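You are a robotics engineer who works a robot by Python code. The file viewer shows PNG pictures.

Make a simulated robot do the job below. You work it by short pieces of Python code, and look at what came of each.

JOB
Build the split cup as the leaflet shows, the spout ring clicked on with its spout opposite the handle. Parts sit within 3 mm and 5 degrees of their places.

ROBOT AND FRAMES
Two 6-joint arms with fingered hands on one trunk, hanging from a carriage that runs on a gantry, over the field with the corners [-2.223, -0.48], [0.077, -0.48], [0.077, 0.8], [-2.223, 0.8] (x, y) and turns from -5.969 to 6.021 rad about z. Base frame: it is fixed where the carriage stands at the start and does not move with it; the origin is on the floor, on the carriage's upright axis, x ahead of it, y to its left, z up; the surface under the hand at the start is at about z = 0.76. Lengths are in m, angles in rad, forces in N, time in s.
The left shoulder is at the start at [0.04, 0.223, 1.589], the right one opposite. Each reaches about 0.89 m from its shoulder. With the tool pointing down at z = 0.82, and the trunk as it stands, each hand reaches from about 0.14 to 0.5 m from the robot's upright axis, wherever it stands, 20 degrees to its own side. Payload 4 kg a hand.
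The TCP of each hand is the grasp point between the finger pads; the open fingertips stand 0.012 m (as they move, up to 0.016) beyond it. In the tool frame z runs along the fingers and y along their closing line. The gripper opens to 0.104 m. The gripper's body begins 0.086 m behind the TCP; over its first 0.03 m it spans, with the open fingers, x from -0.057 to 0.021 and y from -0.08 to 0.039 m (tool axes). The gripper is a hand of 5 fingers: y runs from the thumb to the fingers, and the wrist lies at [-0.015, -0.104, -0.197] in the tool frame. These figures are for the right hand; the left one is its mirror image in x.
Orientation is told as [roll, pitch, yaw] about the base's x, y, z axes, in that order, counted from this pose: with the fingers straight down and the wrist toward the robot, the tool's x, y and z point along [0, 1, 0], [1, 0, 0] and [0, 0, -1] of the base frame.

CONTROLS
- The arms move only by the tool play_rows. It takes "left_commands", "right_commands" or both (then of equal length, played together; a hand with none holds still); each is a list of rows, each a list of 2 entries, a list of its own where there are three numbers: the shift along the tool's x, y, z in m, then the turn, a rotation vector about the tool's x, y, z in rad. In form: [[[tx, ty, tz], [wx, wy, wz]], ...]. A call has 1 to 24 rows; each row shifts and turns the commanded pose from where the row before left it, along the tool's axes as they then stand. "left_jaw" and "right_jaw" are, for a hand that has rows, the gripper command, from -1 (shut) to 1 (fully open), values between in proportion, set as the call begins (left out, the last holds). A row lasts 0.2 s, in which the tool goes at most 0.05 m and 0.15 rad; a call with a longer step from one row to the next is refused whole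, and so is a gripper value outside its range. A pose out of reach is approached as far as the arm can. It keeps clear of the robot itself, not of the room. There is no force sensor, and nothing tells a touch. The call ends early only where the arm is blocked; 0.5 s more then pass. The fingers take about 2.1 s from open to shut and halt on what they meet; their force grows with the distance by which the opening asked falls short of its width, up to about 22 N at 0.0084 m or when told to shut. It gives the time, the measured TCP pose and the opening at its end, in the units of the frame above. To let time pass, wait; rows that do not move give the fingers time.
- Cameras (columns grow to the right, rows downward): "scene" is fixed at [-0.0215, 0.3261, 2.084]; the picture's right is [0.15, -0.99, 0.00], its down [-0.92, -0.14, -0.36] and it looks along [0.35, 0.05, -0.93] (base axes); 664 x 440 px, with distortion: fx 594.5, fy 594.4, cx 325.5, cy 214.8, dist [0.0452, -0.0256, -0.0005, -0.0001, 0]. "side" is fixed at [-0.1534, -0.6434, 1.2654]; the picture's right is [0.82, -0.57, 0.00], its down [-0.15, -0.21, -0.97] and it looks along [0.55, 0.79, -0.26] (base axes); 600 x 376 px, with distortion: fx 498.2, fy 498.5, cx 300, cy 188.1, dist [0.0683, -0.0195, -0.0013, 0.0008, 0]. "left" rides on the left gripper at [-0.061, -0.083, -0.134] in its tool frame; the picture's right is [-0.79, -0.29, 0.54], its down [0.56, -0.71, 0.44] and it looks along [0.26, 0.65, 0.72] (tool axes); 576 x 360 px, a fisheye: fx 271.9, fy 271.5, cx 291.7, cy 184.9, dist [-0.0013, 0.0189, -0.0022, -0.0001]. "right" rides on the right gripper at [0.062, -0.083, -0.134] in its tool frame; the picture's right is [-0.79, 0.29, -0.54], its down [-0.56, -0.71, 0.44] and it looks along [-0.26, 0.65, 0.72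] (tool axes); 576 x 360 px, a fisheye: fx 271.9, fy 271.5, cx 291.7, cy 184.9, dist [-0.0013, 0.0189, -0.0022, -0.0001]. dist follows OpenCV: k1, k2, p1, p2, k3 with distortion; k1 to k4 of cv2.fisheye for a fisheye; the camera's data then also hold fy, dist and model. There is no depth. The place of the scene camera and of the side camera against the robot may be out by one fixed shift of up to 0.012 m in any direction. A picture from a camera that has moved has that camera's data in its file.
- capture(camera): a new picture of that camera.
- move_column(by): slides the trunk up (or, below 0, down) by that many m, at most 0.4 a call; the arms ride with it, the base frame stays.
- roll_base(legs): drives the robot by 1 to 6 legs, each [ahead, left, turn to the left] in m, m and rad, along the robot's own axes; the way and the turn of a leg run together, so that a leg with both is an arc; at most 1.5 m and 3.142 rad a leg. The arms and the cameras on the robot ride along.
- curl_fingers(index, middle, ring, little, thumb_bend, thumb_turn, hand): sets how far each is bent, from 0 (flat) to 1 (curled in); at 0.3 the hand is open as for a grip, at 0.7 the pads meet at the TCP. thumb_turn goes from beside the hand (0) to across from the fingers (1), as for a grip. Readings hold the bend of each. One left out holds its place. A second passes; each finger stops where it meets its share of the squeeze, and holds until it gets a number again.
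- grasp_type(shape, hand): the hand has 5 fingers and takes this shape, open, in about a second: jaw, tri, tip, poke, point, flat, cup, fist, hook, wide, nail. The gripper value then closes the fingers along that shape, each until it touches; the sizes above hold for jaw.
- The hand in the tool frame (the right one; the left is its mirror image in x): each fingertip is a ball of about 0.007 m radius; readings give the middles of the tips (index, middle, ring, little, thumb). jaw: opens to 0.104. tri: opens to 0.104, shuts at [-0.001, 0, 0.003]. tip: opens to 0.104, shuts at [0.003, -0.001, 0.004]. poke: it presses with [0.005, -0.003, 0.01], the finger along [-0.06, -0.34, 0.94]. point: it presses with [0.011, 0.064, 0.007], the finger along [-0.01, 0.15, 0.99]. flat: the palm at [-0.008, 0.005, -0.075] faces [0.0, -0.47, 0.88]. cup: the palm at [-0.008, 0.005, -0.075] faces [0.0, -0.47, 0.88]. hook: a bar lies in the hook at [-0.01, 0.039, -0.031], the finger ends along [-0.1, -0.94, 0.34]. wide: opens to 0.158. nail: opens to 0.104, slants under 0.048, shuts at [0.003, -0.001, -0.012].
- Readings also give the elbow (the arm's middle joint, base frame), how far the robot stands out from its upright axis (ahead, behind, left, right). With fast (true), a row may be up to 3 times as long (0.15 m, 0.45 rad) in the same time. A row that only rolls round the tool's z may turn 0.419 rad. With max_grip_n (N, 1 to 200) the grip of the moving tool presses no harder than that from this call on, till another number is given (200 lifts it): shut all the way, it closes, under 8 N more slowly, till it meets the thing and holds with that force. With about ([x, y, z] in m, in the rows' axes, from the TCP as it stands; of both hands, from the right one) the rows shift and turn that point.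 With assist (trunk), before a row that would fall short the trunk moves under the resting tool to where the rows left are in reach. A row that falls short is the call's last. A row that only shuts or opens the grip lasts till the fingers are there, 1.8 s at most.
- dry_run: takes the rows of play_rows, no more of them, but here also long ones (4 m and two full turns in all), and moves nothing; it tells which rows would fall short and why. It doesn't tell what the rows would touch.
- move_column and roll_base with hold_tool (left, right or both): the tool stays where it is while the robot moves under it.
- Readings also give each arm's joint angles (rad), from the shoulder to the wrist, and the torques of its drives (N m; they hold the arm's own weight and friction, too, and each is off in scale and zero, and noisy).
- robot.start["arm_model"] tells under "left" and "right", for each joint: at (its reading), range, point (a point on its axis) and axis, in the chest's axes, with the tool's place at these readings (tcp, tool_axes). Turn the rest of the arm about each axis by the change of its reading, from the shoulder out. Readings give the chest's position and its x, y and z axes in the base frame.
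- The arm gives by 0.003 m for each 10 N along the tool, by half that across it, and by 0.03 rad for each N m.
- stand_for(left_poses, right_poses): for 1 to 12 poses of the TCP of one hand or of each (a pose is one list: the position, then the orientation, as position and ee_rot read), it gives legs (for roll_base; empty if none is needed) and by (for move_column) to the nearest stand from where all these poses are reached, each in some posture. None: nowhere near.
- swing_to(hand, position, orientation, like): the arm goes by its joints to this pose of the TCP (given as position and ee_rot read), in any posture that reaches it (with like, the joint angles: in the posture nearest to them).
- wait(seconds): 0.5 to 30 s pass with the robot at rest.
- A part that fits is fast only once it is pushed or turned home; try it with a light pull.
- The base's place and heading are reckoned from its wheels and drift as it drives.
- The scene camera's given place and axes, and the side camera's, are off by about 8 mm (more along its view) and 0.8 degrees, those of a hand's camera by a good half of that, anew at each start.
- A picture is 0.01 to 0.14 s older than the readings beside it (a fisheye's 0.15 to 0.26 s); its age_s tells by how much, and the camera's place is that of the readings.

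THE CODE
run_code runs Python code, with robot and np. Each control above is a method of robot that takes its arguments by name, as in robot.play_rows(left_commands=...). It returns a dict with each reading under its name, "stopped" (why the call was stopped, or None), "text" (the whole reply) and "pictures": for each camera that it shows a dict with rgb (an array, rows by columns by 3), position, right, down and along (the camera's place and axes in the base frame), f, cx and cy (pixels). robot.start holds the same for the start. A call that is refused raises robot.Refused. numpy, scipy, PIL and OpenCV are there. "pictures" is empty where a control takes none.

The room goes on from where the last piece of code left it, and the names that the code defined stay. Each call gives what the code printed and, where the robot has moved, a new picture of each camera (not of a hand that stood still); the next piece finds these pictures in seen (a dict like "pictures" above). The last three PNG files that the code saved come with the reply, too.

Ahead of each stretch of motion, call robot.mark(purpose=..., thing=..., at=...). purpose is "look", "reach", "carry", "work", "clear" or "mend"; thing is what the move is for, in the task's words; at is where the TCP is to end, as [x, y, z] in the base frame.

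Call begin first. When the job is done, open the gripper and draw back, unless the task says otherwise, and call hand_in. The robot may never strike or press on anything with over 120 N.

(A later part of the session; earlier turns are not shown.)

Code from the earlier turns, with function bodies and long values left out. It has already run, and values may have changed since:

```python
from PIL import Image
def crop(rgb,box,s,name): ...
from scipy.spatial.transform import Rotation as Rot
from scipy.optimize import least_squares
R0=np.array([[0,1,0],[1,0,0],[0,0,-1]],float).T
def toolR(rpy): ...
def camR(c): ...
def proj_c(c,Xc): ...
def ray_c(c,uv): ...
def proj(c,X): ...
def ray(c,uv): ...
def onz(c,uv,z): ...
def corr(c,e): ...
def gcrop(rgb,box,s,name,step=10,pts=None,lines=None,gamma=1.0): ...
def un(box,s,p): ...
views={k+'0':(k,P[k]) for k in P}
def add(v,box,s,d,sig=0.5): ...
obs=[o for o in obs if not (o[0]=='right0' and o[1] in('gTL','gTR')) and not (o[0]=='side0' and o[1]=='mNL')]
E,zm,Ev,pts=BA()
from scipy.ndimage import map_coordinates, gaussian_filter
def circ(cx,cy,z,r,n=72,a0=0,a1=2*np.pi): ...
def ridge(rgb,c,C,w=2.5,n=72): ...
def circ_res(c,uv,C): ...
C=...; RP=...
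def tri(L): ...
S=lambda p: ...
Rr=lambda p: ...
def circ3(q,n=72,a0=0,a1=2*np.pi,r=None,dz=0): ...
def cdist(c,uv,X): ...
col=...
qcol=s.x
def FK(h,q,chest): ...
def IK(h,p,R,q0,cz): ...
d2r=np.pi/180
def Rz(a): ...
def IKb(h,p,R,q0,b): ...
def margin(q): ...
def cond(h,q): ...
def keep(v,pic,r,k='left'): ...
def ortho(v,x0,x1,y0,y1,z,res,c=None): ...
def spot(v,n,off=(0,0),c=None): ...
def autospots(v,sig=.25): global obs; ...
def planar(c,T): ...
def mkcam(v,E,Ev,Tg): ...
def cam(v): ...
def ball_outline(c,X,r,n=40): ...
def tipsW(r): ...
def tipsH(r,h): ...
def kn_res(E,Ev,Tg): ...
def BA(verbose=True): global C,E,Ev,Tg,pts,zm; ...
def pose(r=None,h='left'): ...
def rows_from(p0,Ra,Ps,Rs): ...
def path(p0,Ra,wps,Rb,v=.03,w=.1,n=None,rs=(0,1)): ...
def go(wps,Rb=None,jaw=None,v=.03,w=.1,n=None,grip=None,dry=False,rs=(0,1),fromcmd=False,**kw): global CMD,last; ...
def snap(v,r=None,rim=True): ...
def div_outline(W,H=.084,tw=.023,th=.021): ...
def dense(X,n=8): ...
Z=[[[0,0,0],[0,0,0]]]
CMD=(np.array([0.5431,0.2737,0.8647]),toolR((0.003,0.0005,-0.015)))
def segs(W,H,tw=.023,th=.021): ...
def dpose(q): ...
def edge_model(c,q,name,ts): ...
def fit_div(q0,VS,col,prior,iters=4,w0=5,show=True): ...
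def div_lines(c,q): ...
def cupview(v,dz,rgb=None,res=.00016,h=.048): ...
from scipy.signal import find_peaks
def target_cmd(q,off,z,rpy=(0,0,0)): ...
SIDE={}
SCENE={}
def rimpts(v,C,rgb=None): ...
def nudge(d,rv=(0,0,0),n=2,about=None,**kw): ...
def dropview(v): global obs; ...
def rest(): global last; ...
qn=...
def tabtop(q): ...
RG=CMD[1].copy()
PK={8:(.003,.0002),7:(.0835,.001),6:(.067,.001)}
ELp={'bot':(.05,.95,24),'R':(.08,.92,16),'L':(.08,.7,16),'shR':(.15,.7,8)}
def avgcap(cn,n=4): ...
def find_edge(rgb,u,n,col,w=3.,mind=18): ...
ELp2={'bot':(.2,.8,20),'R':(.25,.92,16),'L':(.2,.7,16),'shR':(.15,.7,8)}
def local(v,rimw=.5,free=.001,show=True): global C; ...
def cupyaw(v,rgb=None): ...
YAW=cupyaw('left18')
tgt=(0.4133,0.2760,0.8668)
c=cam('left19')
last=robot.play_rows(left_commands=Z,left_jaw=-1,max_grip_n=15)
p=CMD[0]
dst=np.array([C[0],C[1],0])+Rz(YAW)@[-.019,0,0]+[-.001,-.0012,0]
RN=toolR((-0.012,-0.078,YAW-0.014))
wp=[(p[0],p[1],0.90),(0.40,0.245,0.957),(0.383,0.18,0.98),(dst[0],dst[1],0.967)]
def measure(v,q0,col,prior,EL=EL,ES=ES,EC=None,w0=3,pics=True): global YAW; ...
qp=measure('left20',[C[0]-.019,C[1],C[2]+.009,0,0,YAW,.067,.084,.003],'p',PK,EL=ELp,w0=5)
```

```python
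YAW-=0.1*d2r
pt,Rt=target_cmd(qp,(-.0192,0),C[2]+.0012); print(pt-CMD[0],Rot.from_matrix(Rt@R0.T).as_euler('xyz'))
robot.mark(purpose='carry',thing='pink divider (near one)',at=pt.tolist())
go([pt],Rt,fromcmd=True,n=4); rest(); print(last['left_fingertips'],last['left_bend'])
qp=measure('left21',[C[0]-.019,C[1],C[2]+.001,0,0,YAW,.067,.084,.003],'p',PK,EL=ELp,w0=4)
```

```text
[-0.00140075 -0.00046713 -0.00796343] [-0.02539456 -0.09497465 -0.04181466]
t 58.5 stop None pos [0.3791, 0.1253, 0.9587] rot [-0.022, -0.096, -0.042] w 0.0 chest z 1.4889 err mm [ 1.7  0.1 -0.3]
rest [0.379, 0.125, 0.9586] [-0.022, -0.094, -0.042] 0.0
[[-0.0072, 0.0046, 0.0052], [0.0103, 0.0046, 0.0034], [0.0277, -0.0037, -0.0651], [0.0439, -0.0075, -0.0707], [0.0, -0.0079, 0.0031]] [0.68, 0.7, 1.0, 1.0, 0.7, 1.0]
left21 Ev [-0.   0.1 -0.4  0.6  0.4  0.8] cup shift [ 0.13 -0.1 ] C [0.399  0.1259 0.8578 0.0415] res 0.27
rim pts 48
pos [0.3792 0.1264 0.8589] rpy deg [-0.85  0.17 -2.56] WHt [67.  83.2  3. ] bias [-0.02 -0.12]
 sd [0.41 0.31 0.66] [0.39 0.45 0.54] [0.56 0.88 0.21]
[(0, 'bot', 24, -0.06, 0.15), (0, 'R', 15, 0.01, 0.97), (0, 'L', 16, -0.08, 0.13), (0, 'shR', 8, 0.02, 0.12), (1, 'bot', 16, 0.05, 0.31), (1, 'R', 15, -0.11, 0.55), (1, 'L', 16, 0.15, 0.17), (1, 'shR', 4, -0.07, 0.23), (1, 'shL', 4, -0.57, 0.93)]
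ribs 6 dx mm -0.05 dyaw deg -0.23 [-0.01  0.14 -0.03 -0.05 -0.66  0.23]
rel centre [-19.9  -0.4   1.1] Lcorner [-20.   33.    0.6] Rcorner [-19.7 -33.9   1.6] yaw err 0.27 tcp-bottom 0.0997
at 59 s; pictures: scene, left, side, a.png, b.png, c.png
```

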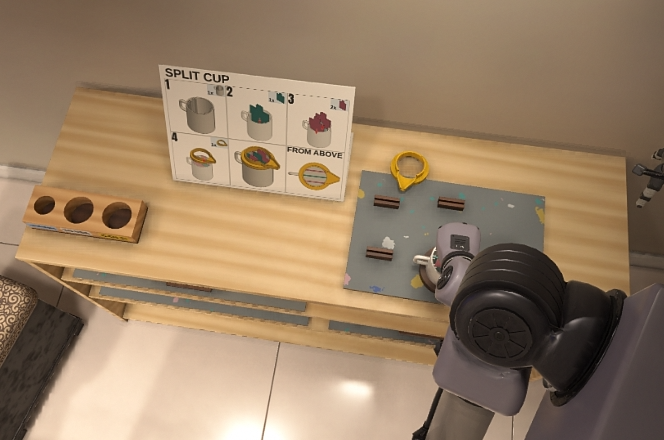

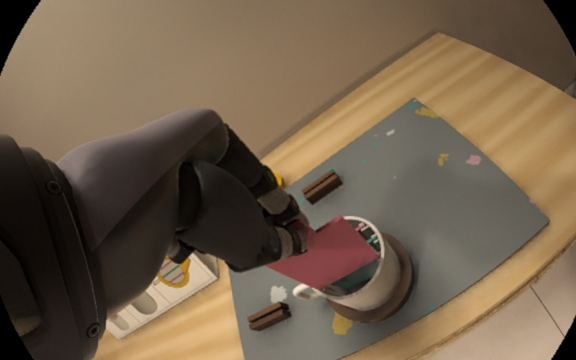

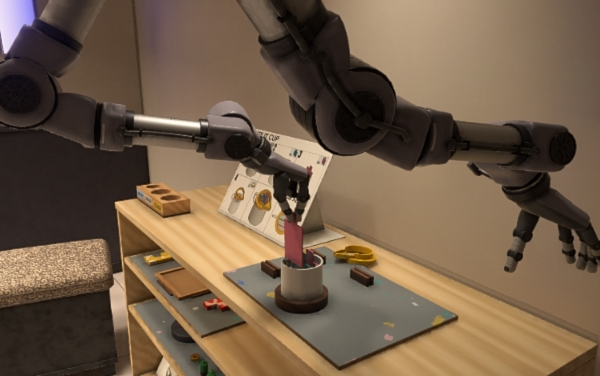

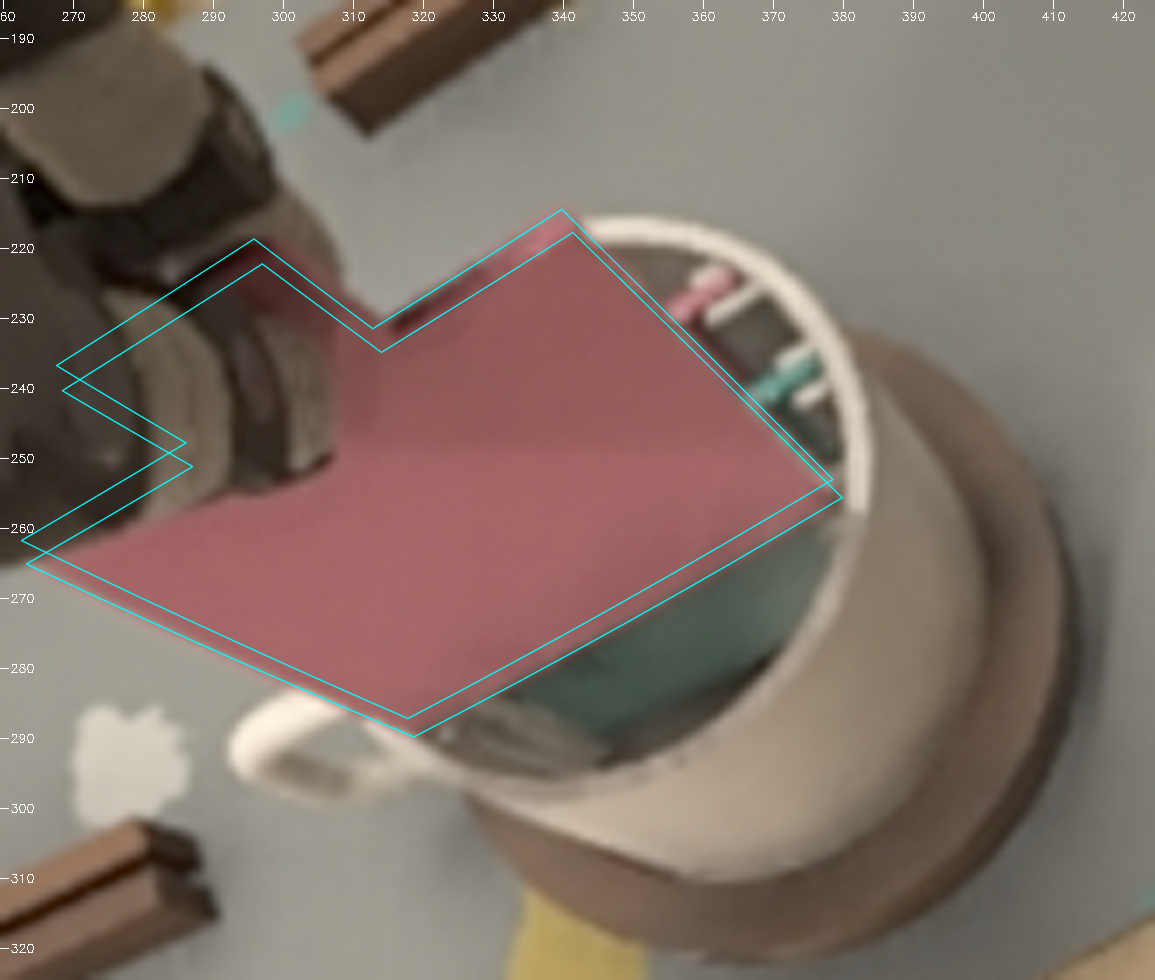

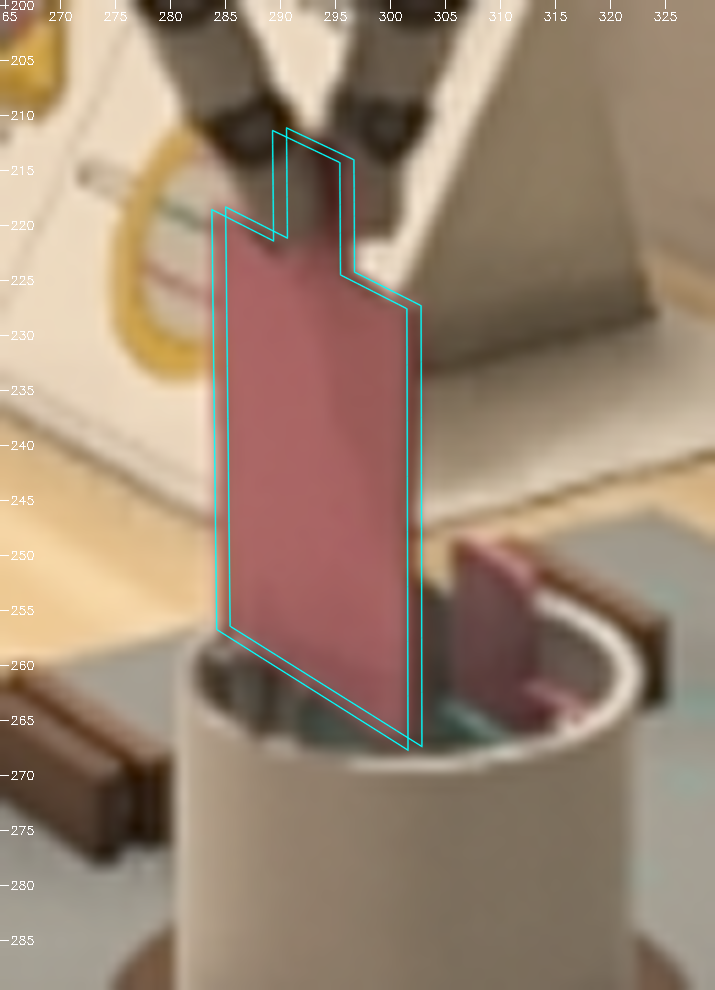

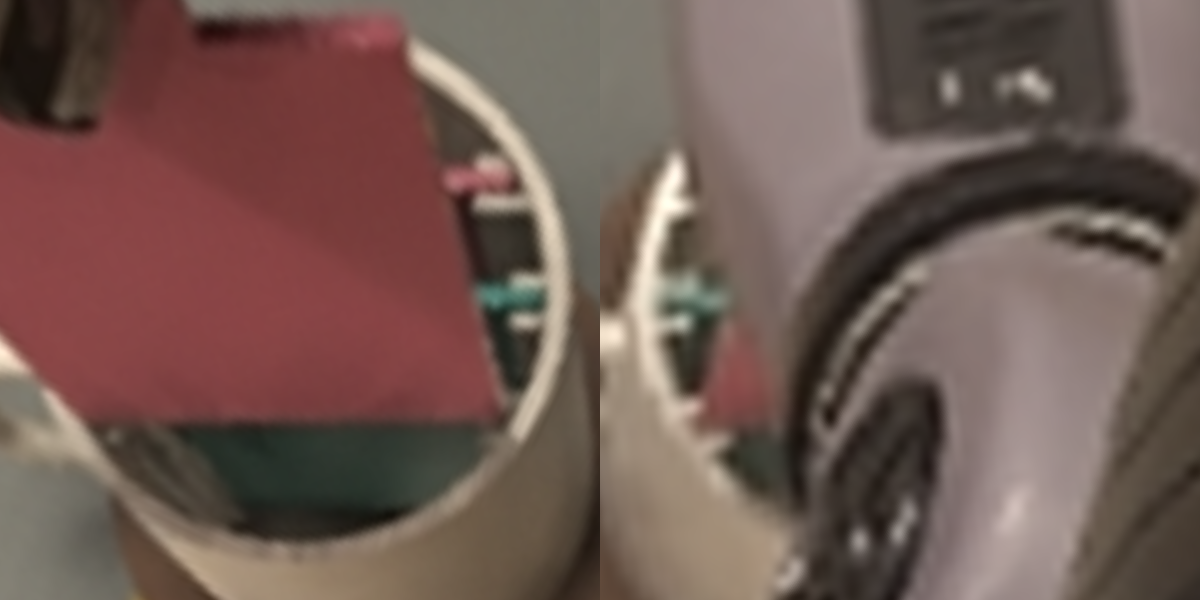

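```python
p=CMD[0]; d=Rz(YAW)@[.0008,.0004,0]
go([p+d+[0,0,-.0007],p+d+[0,0,-.0024]],fromcmd=True,Rb=CMD[1],n=3); rest()
qp=measure('left22',[C[0]-.019,C[1],C[2]-.001,0,0,YAW,.067,.084,.003],'p',PK,EL=ELp,w0=3)
```

```text
t 59.7 stop None pos [0.377, 0.1252, 0.9567] rot [-0.022, -0.094, -0.042] w 0.0 chest z 1.4889 err mm [-1.3 -0.4  0.1]
rest [0.3771, 0.1252, 0.9568] [-0.022, -0.094, -0.042] 0.0
left22 Ev [-0.5 -0.4  0.1  1.3 -0.8  0.3] cup shift [-0.21 -0.09] C [0.3988 0.1258 0.8578 0.0415] res 0.37
rim pts 46
pos [0.379  0.1265 0.8566] rpy deg [-0.38 -0.08 -2.85] WHt [67.2 83.4  3. ] bias [-0.01 -0.07]
 sd [0.42 0.32 0.66] [0.41 0.43 0.57] [0.58 0.82 0.2 ]
[(0, 'bot', 24, -0.08, 0.19), (0, 'R', 16, -0.06, 1.04), (0, 'L', 16, -0.0, 0.16), (0, 'shR', 8, 0.01, 0.21), (1, 'bot', 16, -0.03, 0.44), (1, 'R', 15, -0.01, 0.62), (1, 'L', 16, 0.06, 0.14), (1, 'shR', 4, -0.02, 0.33), (1, 'shL', 4, -0.07, 0.89)]
ribs 5 dx mm -0.48 dyaw deg 0.51 [ 0.13  0.02 -0.   -0.35  0.03]
rel centre [-19.9  -0.2  -1.1] Lcorner [-19.9  33.4  -1.4] Rcorner [-19.9 -33.8  -0.9] yaw err -0.02 tcp-bottom 0.1002
at 60 s; pictures: scene, side, a.png, b.png, c.png
```

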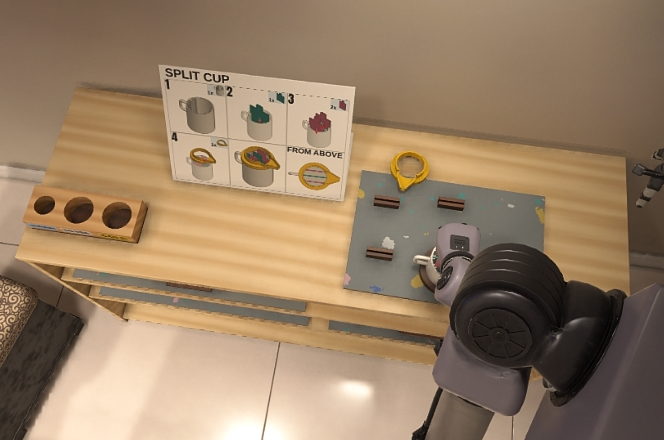

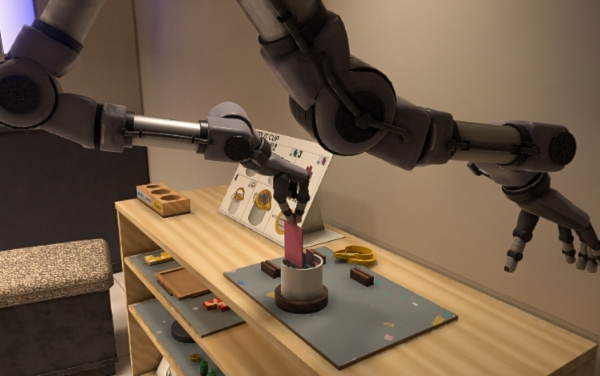

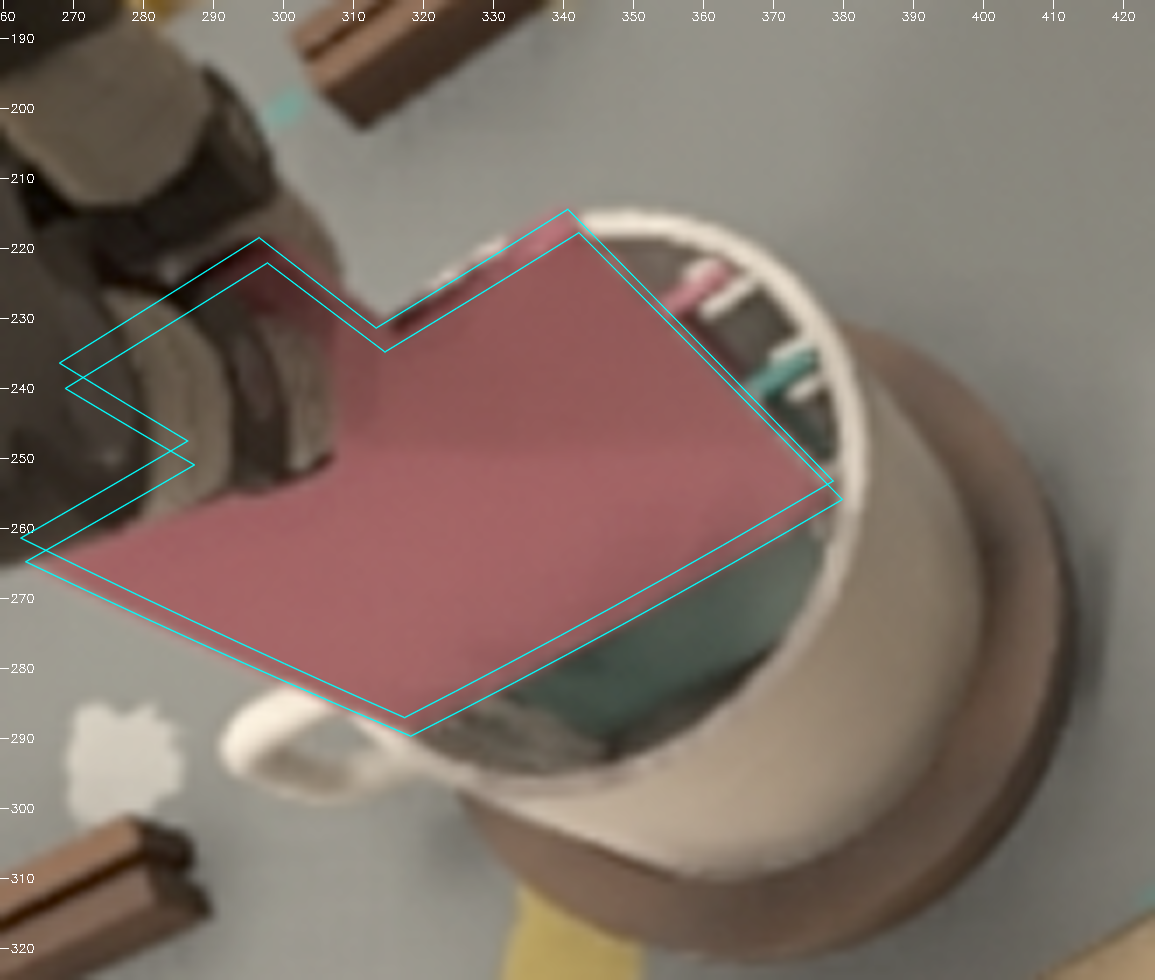

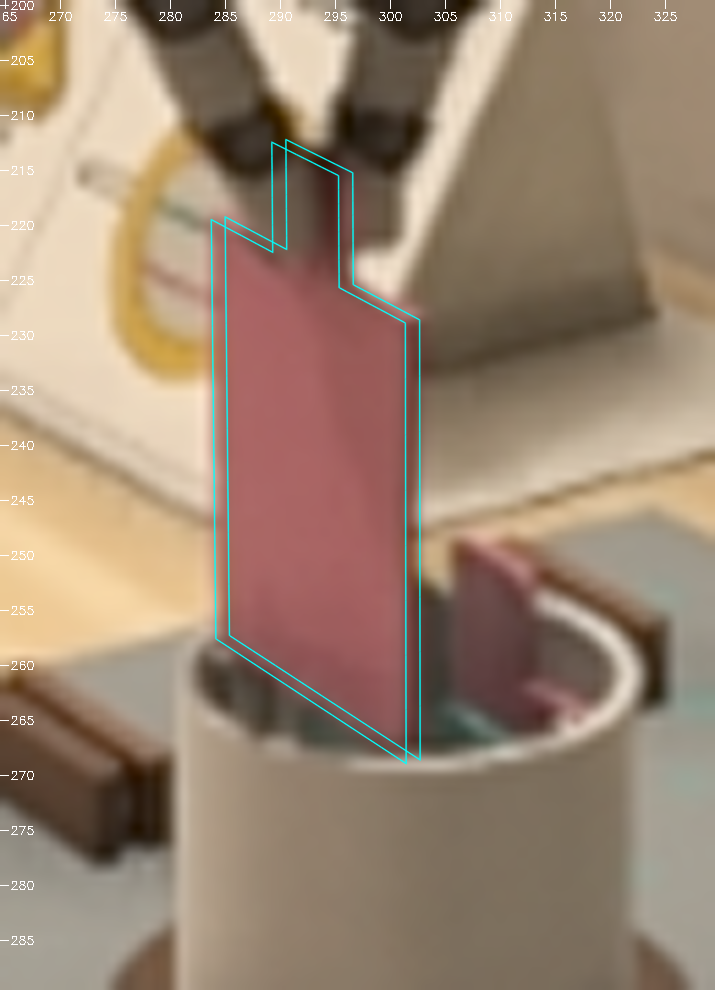

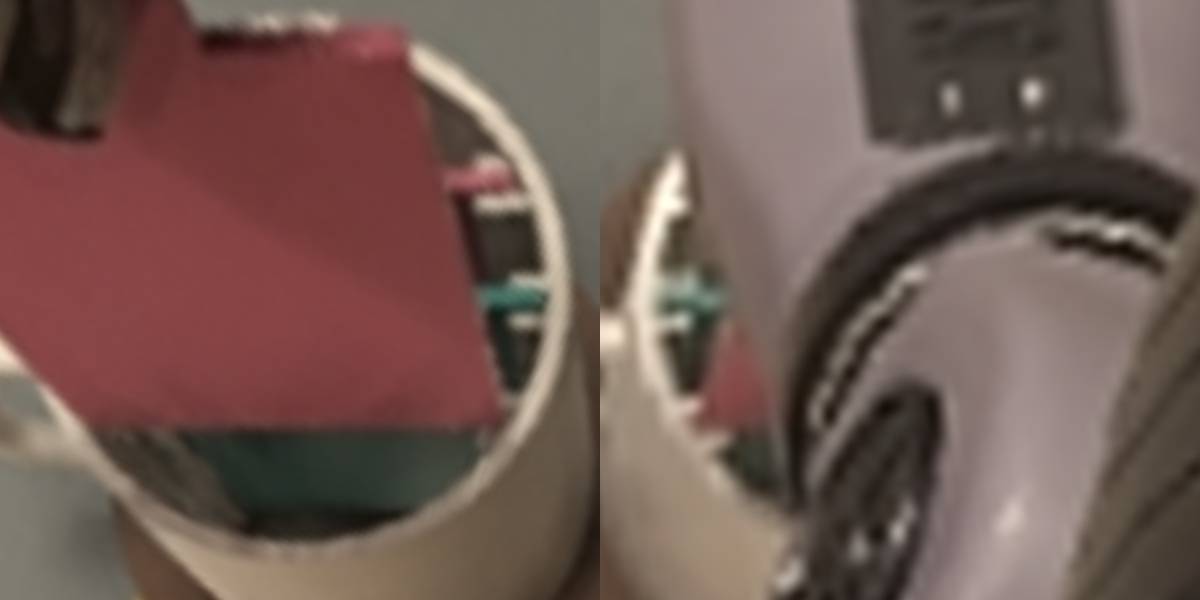

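```python
p=CMD[0]; d=Rz(YAW)@[.0009,.0002,0]; tq0=last['left_joint torques']
robot.mark(purpose='carry',thing='pink divider (near one)',at=(p+[0,0,-.075]).tolist())
Ps=[p+d+[0,0,-z] for z in(.0002,.0008,.002,.004,.0065,.008)]
last=robot.play_rows(left_commands=rows_from(CMD[0],CMD[1],Ps,[CMD[1]]*6)); CMD=(Ps[-1],CMD[1]); rest(); print(tq0,last['left_joint torques'])
ES3={'R':(.25,.9,16),'L':(.2,.9,16),'shR':(.15,.6,4),'shL':(.15,.5,3)}
qp=measure('left23',[C[0]-.019,C[1],C[2]-.009,0,0,YAW,.067,.084,.003],'p',PK,EL=ELp2,ES=ES3,w0=3)
```

```text
rest [0.3791, 0.1252, 0.9492] [-0.022, -0.094, -0.042] 0.0
[-3.16, -0.97, -0.12, 9.63, -1.0, 0.6, 0.04] [-3.18, -0.74, 0.01, 9.25, -1.03, 0.6, 0.0]
left23 Ev [-0.1  0.3  0.5 -1.2 -1.  -0. ] cup shift [ 0.06 -0.22] C [0.3989 0.1256 0.8578 0.0415] res 1.14
rim pts 54
pos [0.3791 0.1258 0.8513] rpy deg [-0.94  0.53 -3.14] WHt [67.1 82.9  3. ] bias [ 0.01 -0.19]
 sd [0.62 0.44 1.29] [0.59 0.59 0.86] [0.74 1.37 0.2 ]
[(0, 'bot', 20, -0.01, 0.17), (0, 'R', 15, -0.03, 0.72), (0, 'L', 16, -0.05, 0.14), (0, 'shR', 8, 0.14, 0.41), (1, 'R', 15, -0.07, 0.51), (1, 'L', 16, 0.08, 0.07), (1, 'shR', 4, -0.5, 0.25), (1, 'shL', 3, -0.99, 0.98)]
ribs 5 dx mm 0.04 dyaw deg -0.13 [-0.03  0.13 -0.05 -0.35  0.21]
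rel centre [-19.7  -0.7  -6.5] Lcorner [-19.6  32.9  -7.1] Rcorner [-19.9 -34.2  -6. ] yaw err -0.31 tcp-bottom 0.0979
at 62 s; pictures: scene, left, side, a.png, b.png, c.png
```

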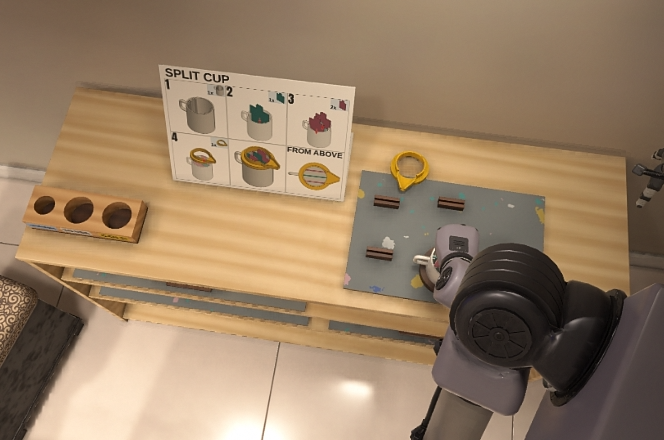

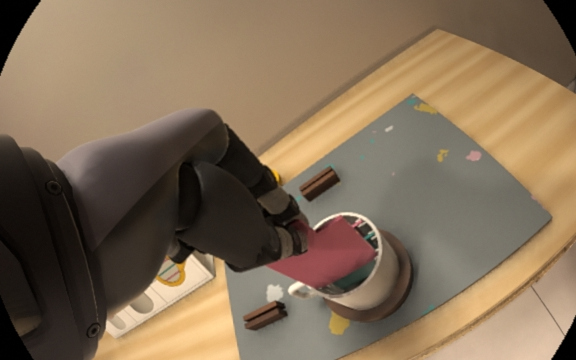

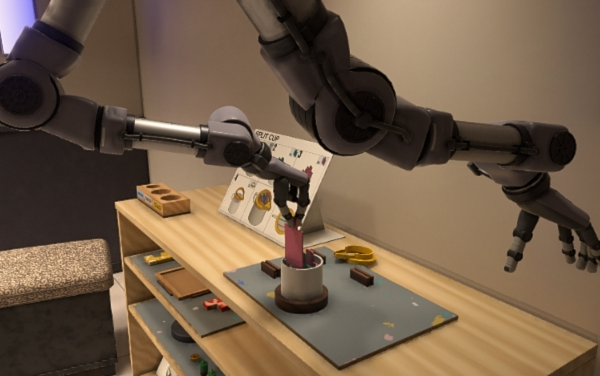

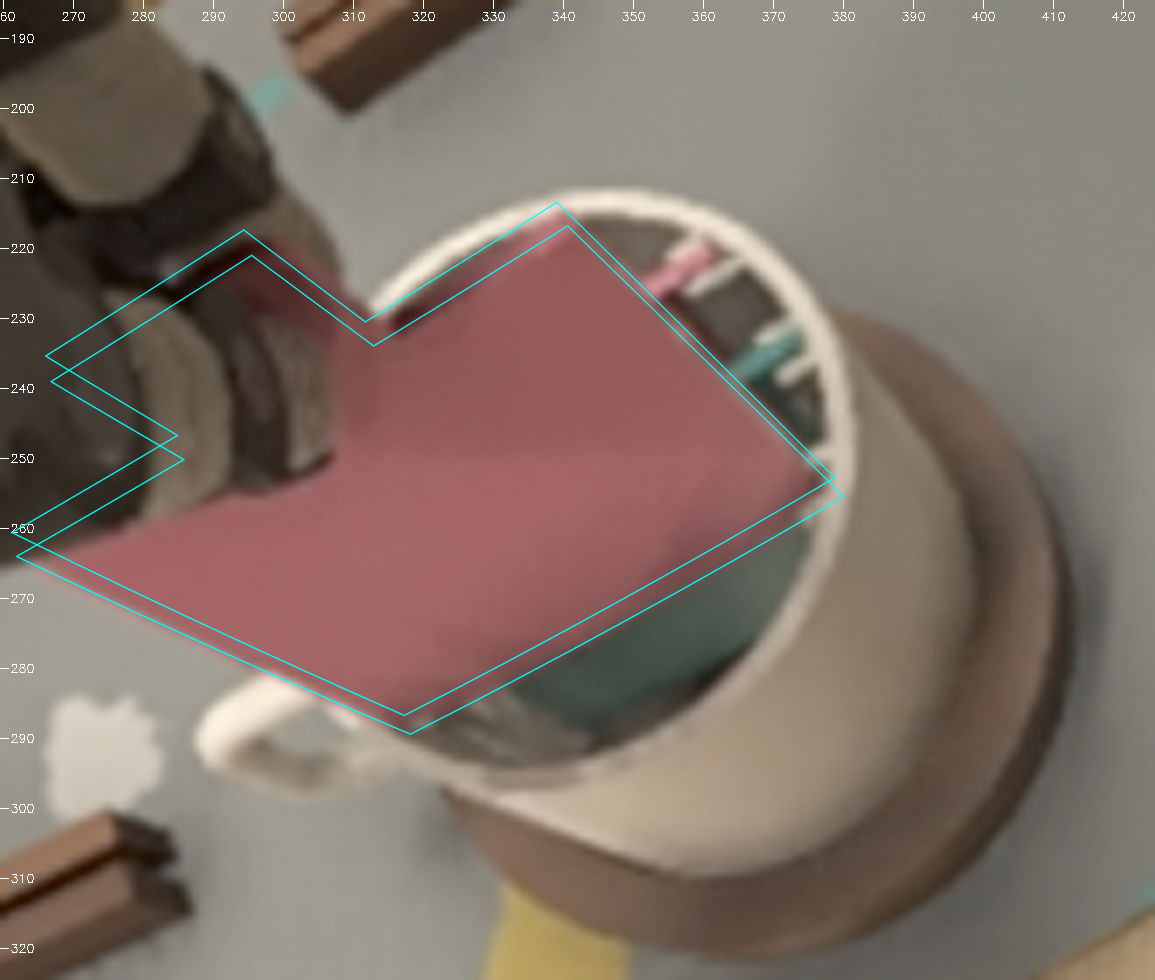

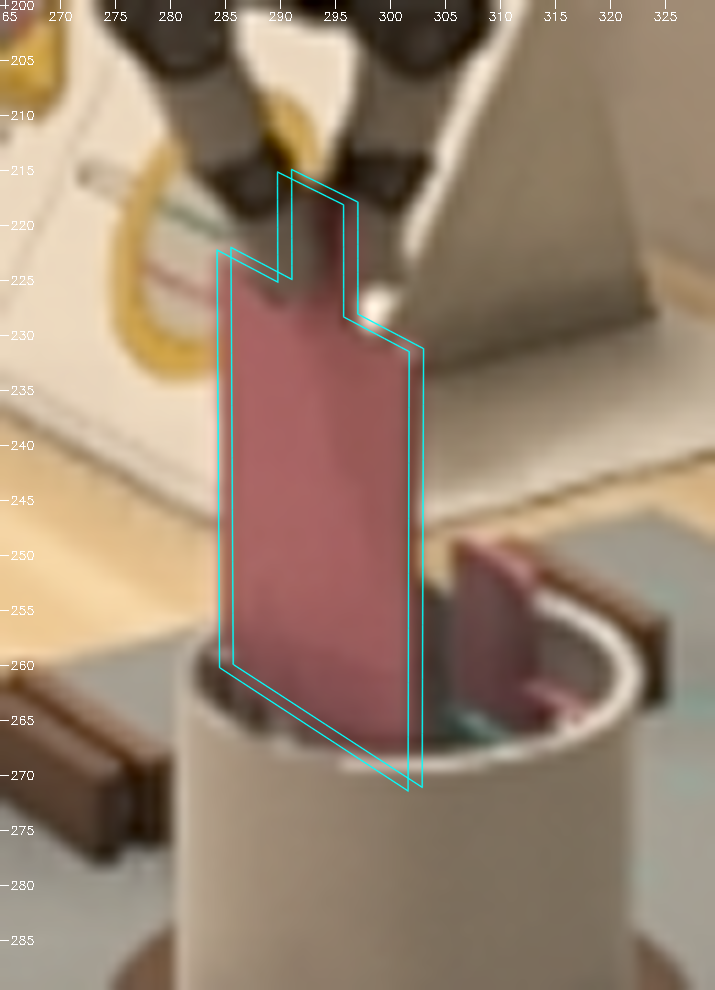

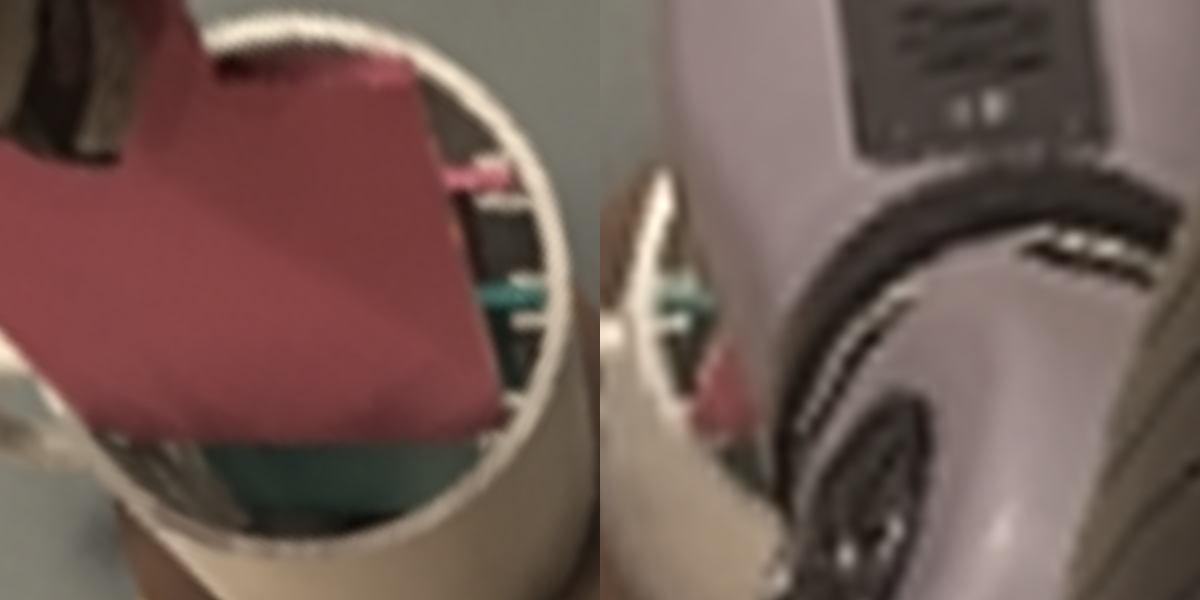

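```python
tq0=last['left_joint torques']
nudge((-.3,0,-66),n=10); rest(); print(tq0,last['left_joint torques'])
v='left24'; keep(v,avgcap('left',2),last); autospots(v); RP[v]=rimpts(v,C); local(v); cupyaw(v)
gcrop(views[v][1]['rgb'],(230,160,390,320),6,'a.png',gamma=.55)
gcrop(avgcap('side')['rgb'],(272,225,332,285),14,'b.png',gamma=.5,step=5)
```

```text
t 64.7 stop None pos [0.3792, 0.126, 0.8815] rot [-0.022, -0.096, -0.042] w 0.0 chest z 1.4889 err mm [ 0.3  0.2 -1.1]
rest [0.3791, 0.126, 0.8816] [-0.022, -0.096, -0.042] 0.0
[-3.18, -0.74, 0.01, 9.25, -1.03, 0.6, 0.0] [-2.67, -0.86, 0.12, 8.52, -0.89, 0.52, 0.01]
left24 Ev [-0.1 -0.1 -0.3 -1.  -0.4 -0.1] cup shift [-0.17  0.21] C [0.3987 0.1258 0.8578 0.0415] res 0.25
ribs 7 dx mm -0.46 dyaw deg 0.48 [-0.57  1.29  0.13  0.02 -0.   -0.51  0.03]
at 65 s; pictures: scene, left, side, a.png, b.png
```

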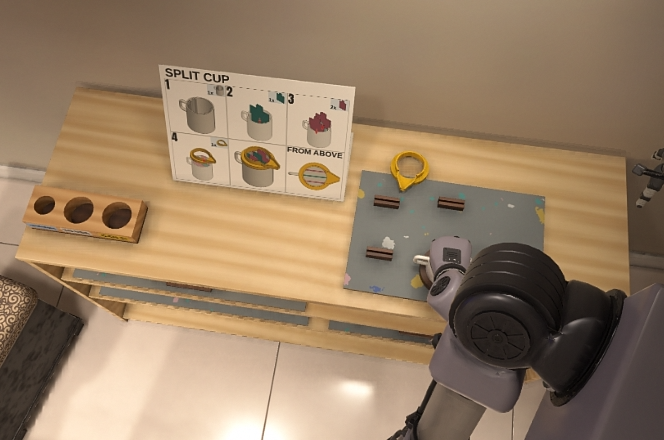

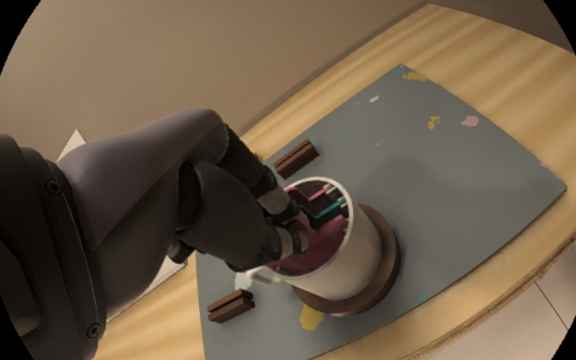

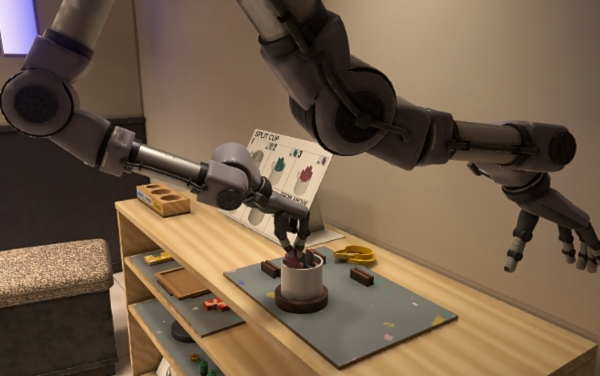

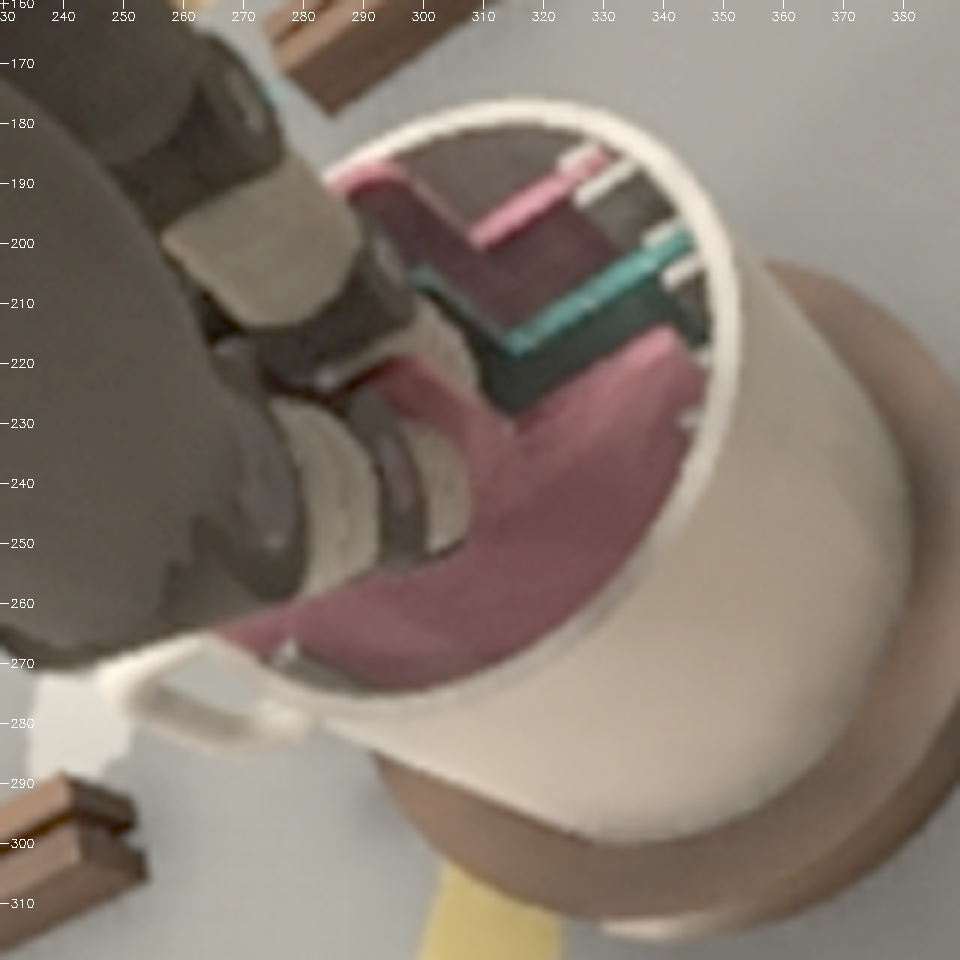

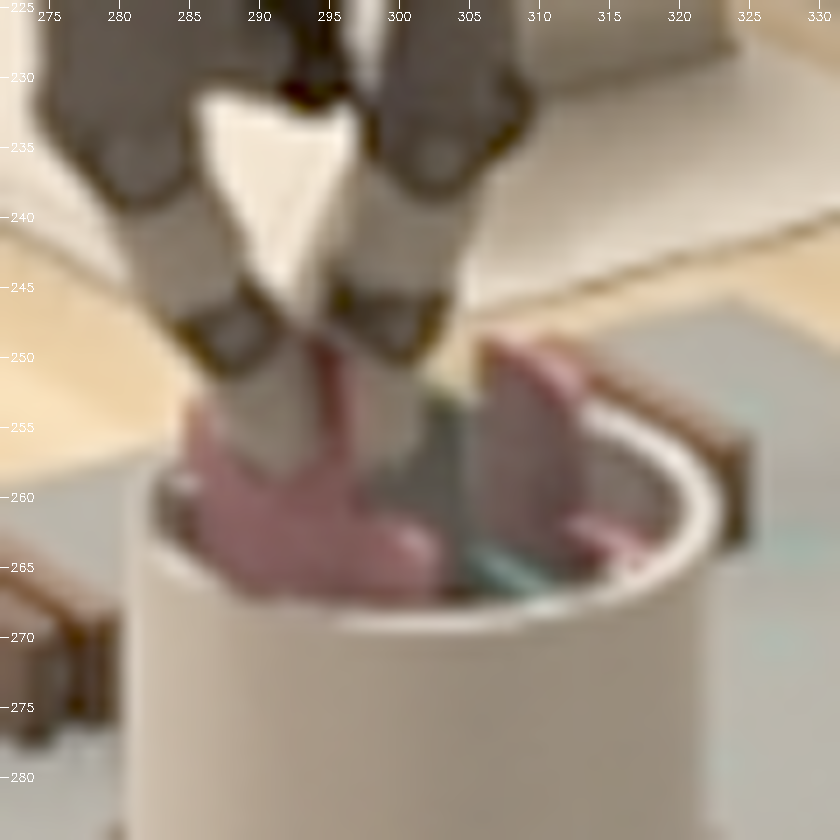

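```python
robot.mark(purpose='clear',thing='pink divider (near one)',at=[0.379,0.126,0.905])
last=robot.curl_fingers(thumb_bend=0.6,hand='left'); print(last['time_s'],last['left_position'],last['left_width'],last['left_fingertips'],last['left_bend'],last['left_joint torques'])
v='left25'; keep(v,avgcap('left',2),last)
gcrop(views[v][1]['rgb'],(230,160,390,320),6,'a.png',gamma=.55)
gcrop(avgcap('side')['rgb'],(272,225,332,285),14,'b.png',gamma=.5,step=5)
```

```text
66.0 [0.3793, 0.1258, 0.8818] 0.0108 [[-0.0072, 0.0046, 0.0052], [0.01, 0.0047, 0.0031], [0.0277, -0.0037, -0.0651], [0.0439, -0.0075, -0.0707], [0.0021, -0.019, 0.0024]] [0.67, 0.71, 1.0, 1.0, 0.59, 1.0] [-3.64, -0.39, 0.11, 8.17, -0.86, 0.45, -0.02]
at 66 s; pictures: scene, left, side, a.png, b.png
```

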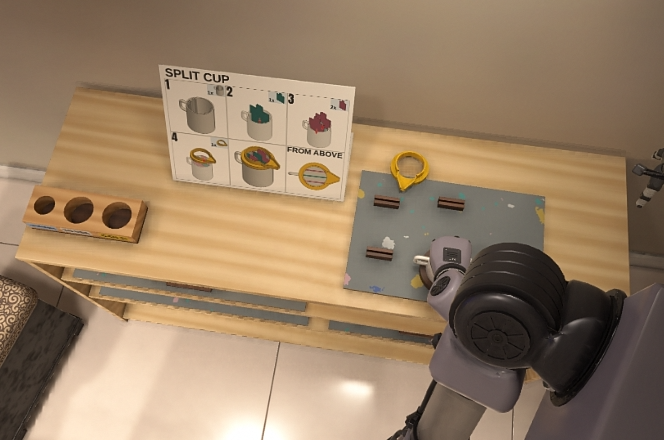

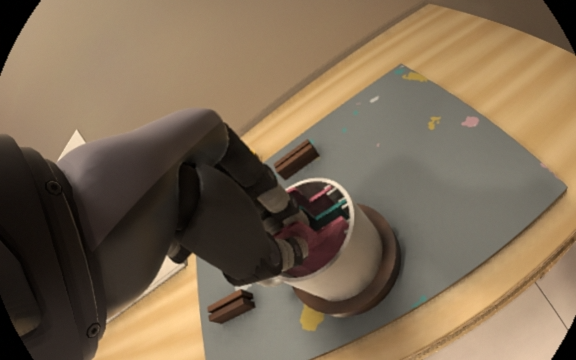

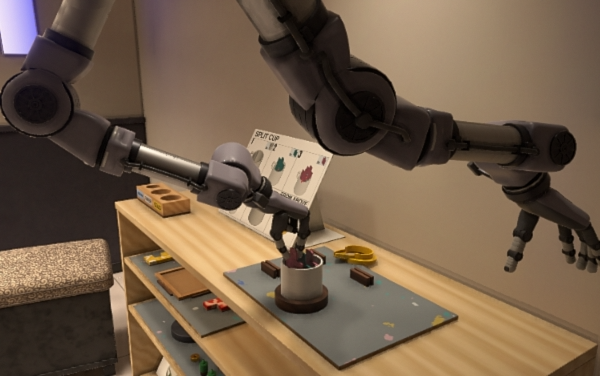

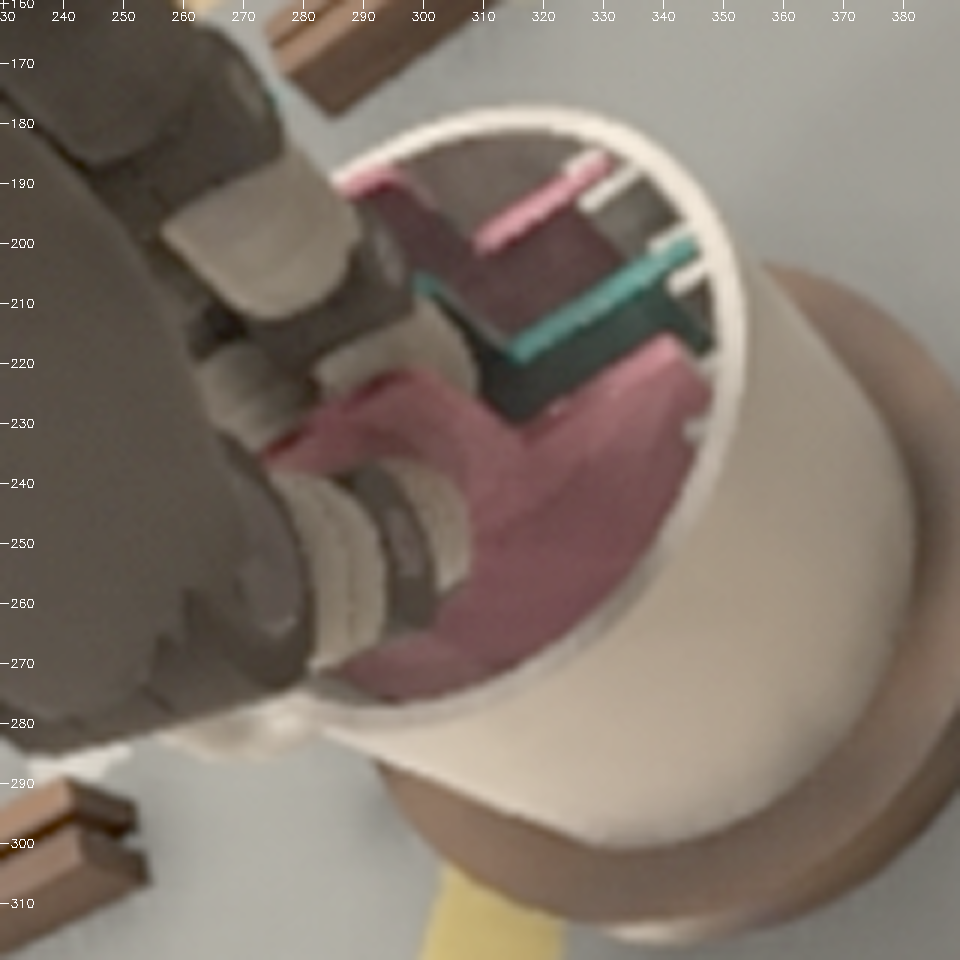

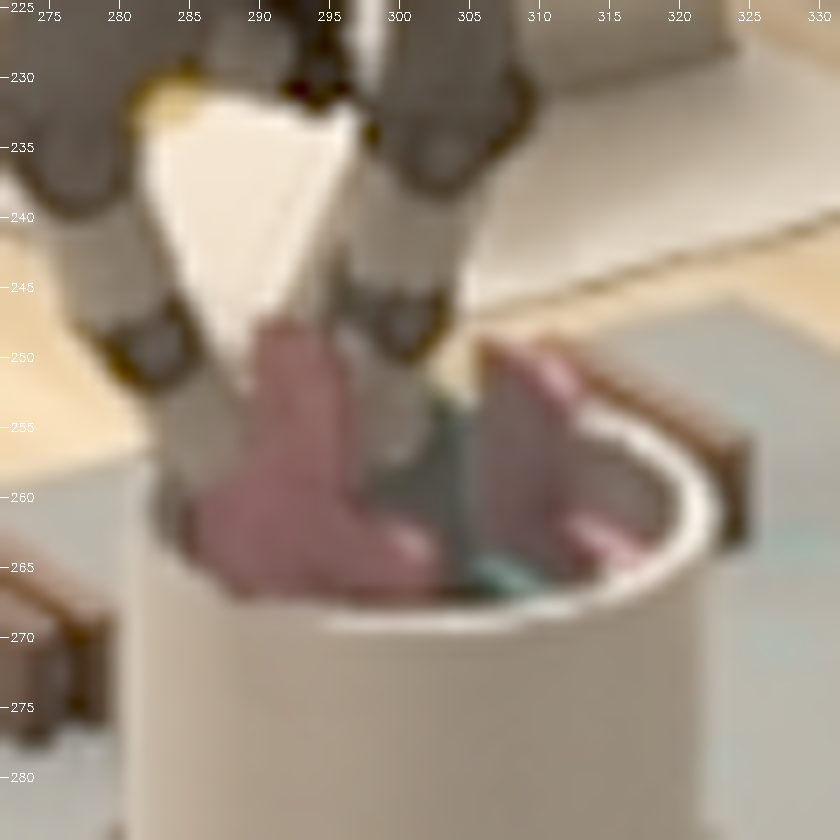

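```python
s=least_squares(lambda q:np.concatenate([cdist(cam(v),col[v],circ3(q,720)) for v in col]),qcol,x_scale=[.001]*4+[.02]*2); qcol=s.x; print(qcol,s.fun.std())
def ringlines(c,q,rf=.0468,dz=-.0135): return [proj(c,circ3(q,60)),proj(c,circ3(q,60,r=rf,dz=dz))]
gcrop(views['left3'][1]['rgb'],(295,115,390,220),10,'a.png',step=5,lines=ringlines(cam('left3'),qcol))
gcrop(views['left1'][1]['rgb'],(280,212,355,297),12,'b.png',step=5,lines=ringlines(cam('left1'),qcol))
sdn=avgcap('side',6)
gcrop(sdn['rgb'],(325,235,385,275),17,'c.png',step=5,gamma=.8)
```

```text
[0.64892981 0.22940823 0.78891021 0.03482329 0.04268881 0.12654922] 0.42211360414796517
at 66 s; pictures: a.png, b.png, c.png
```

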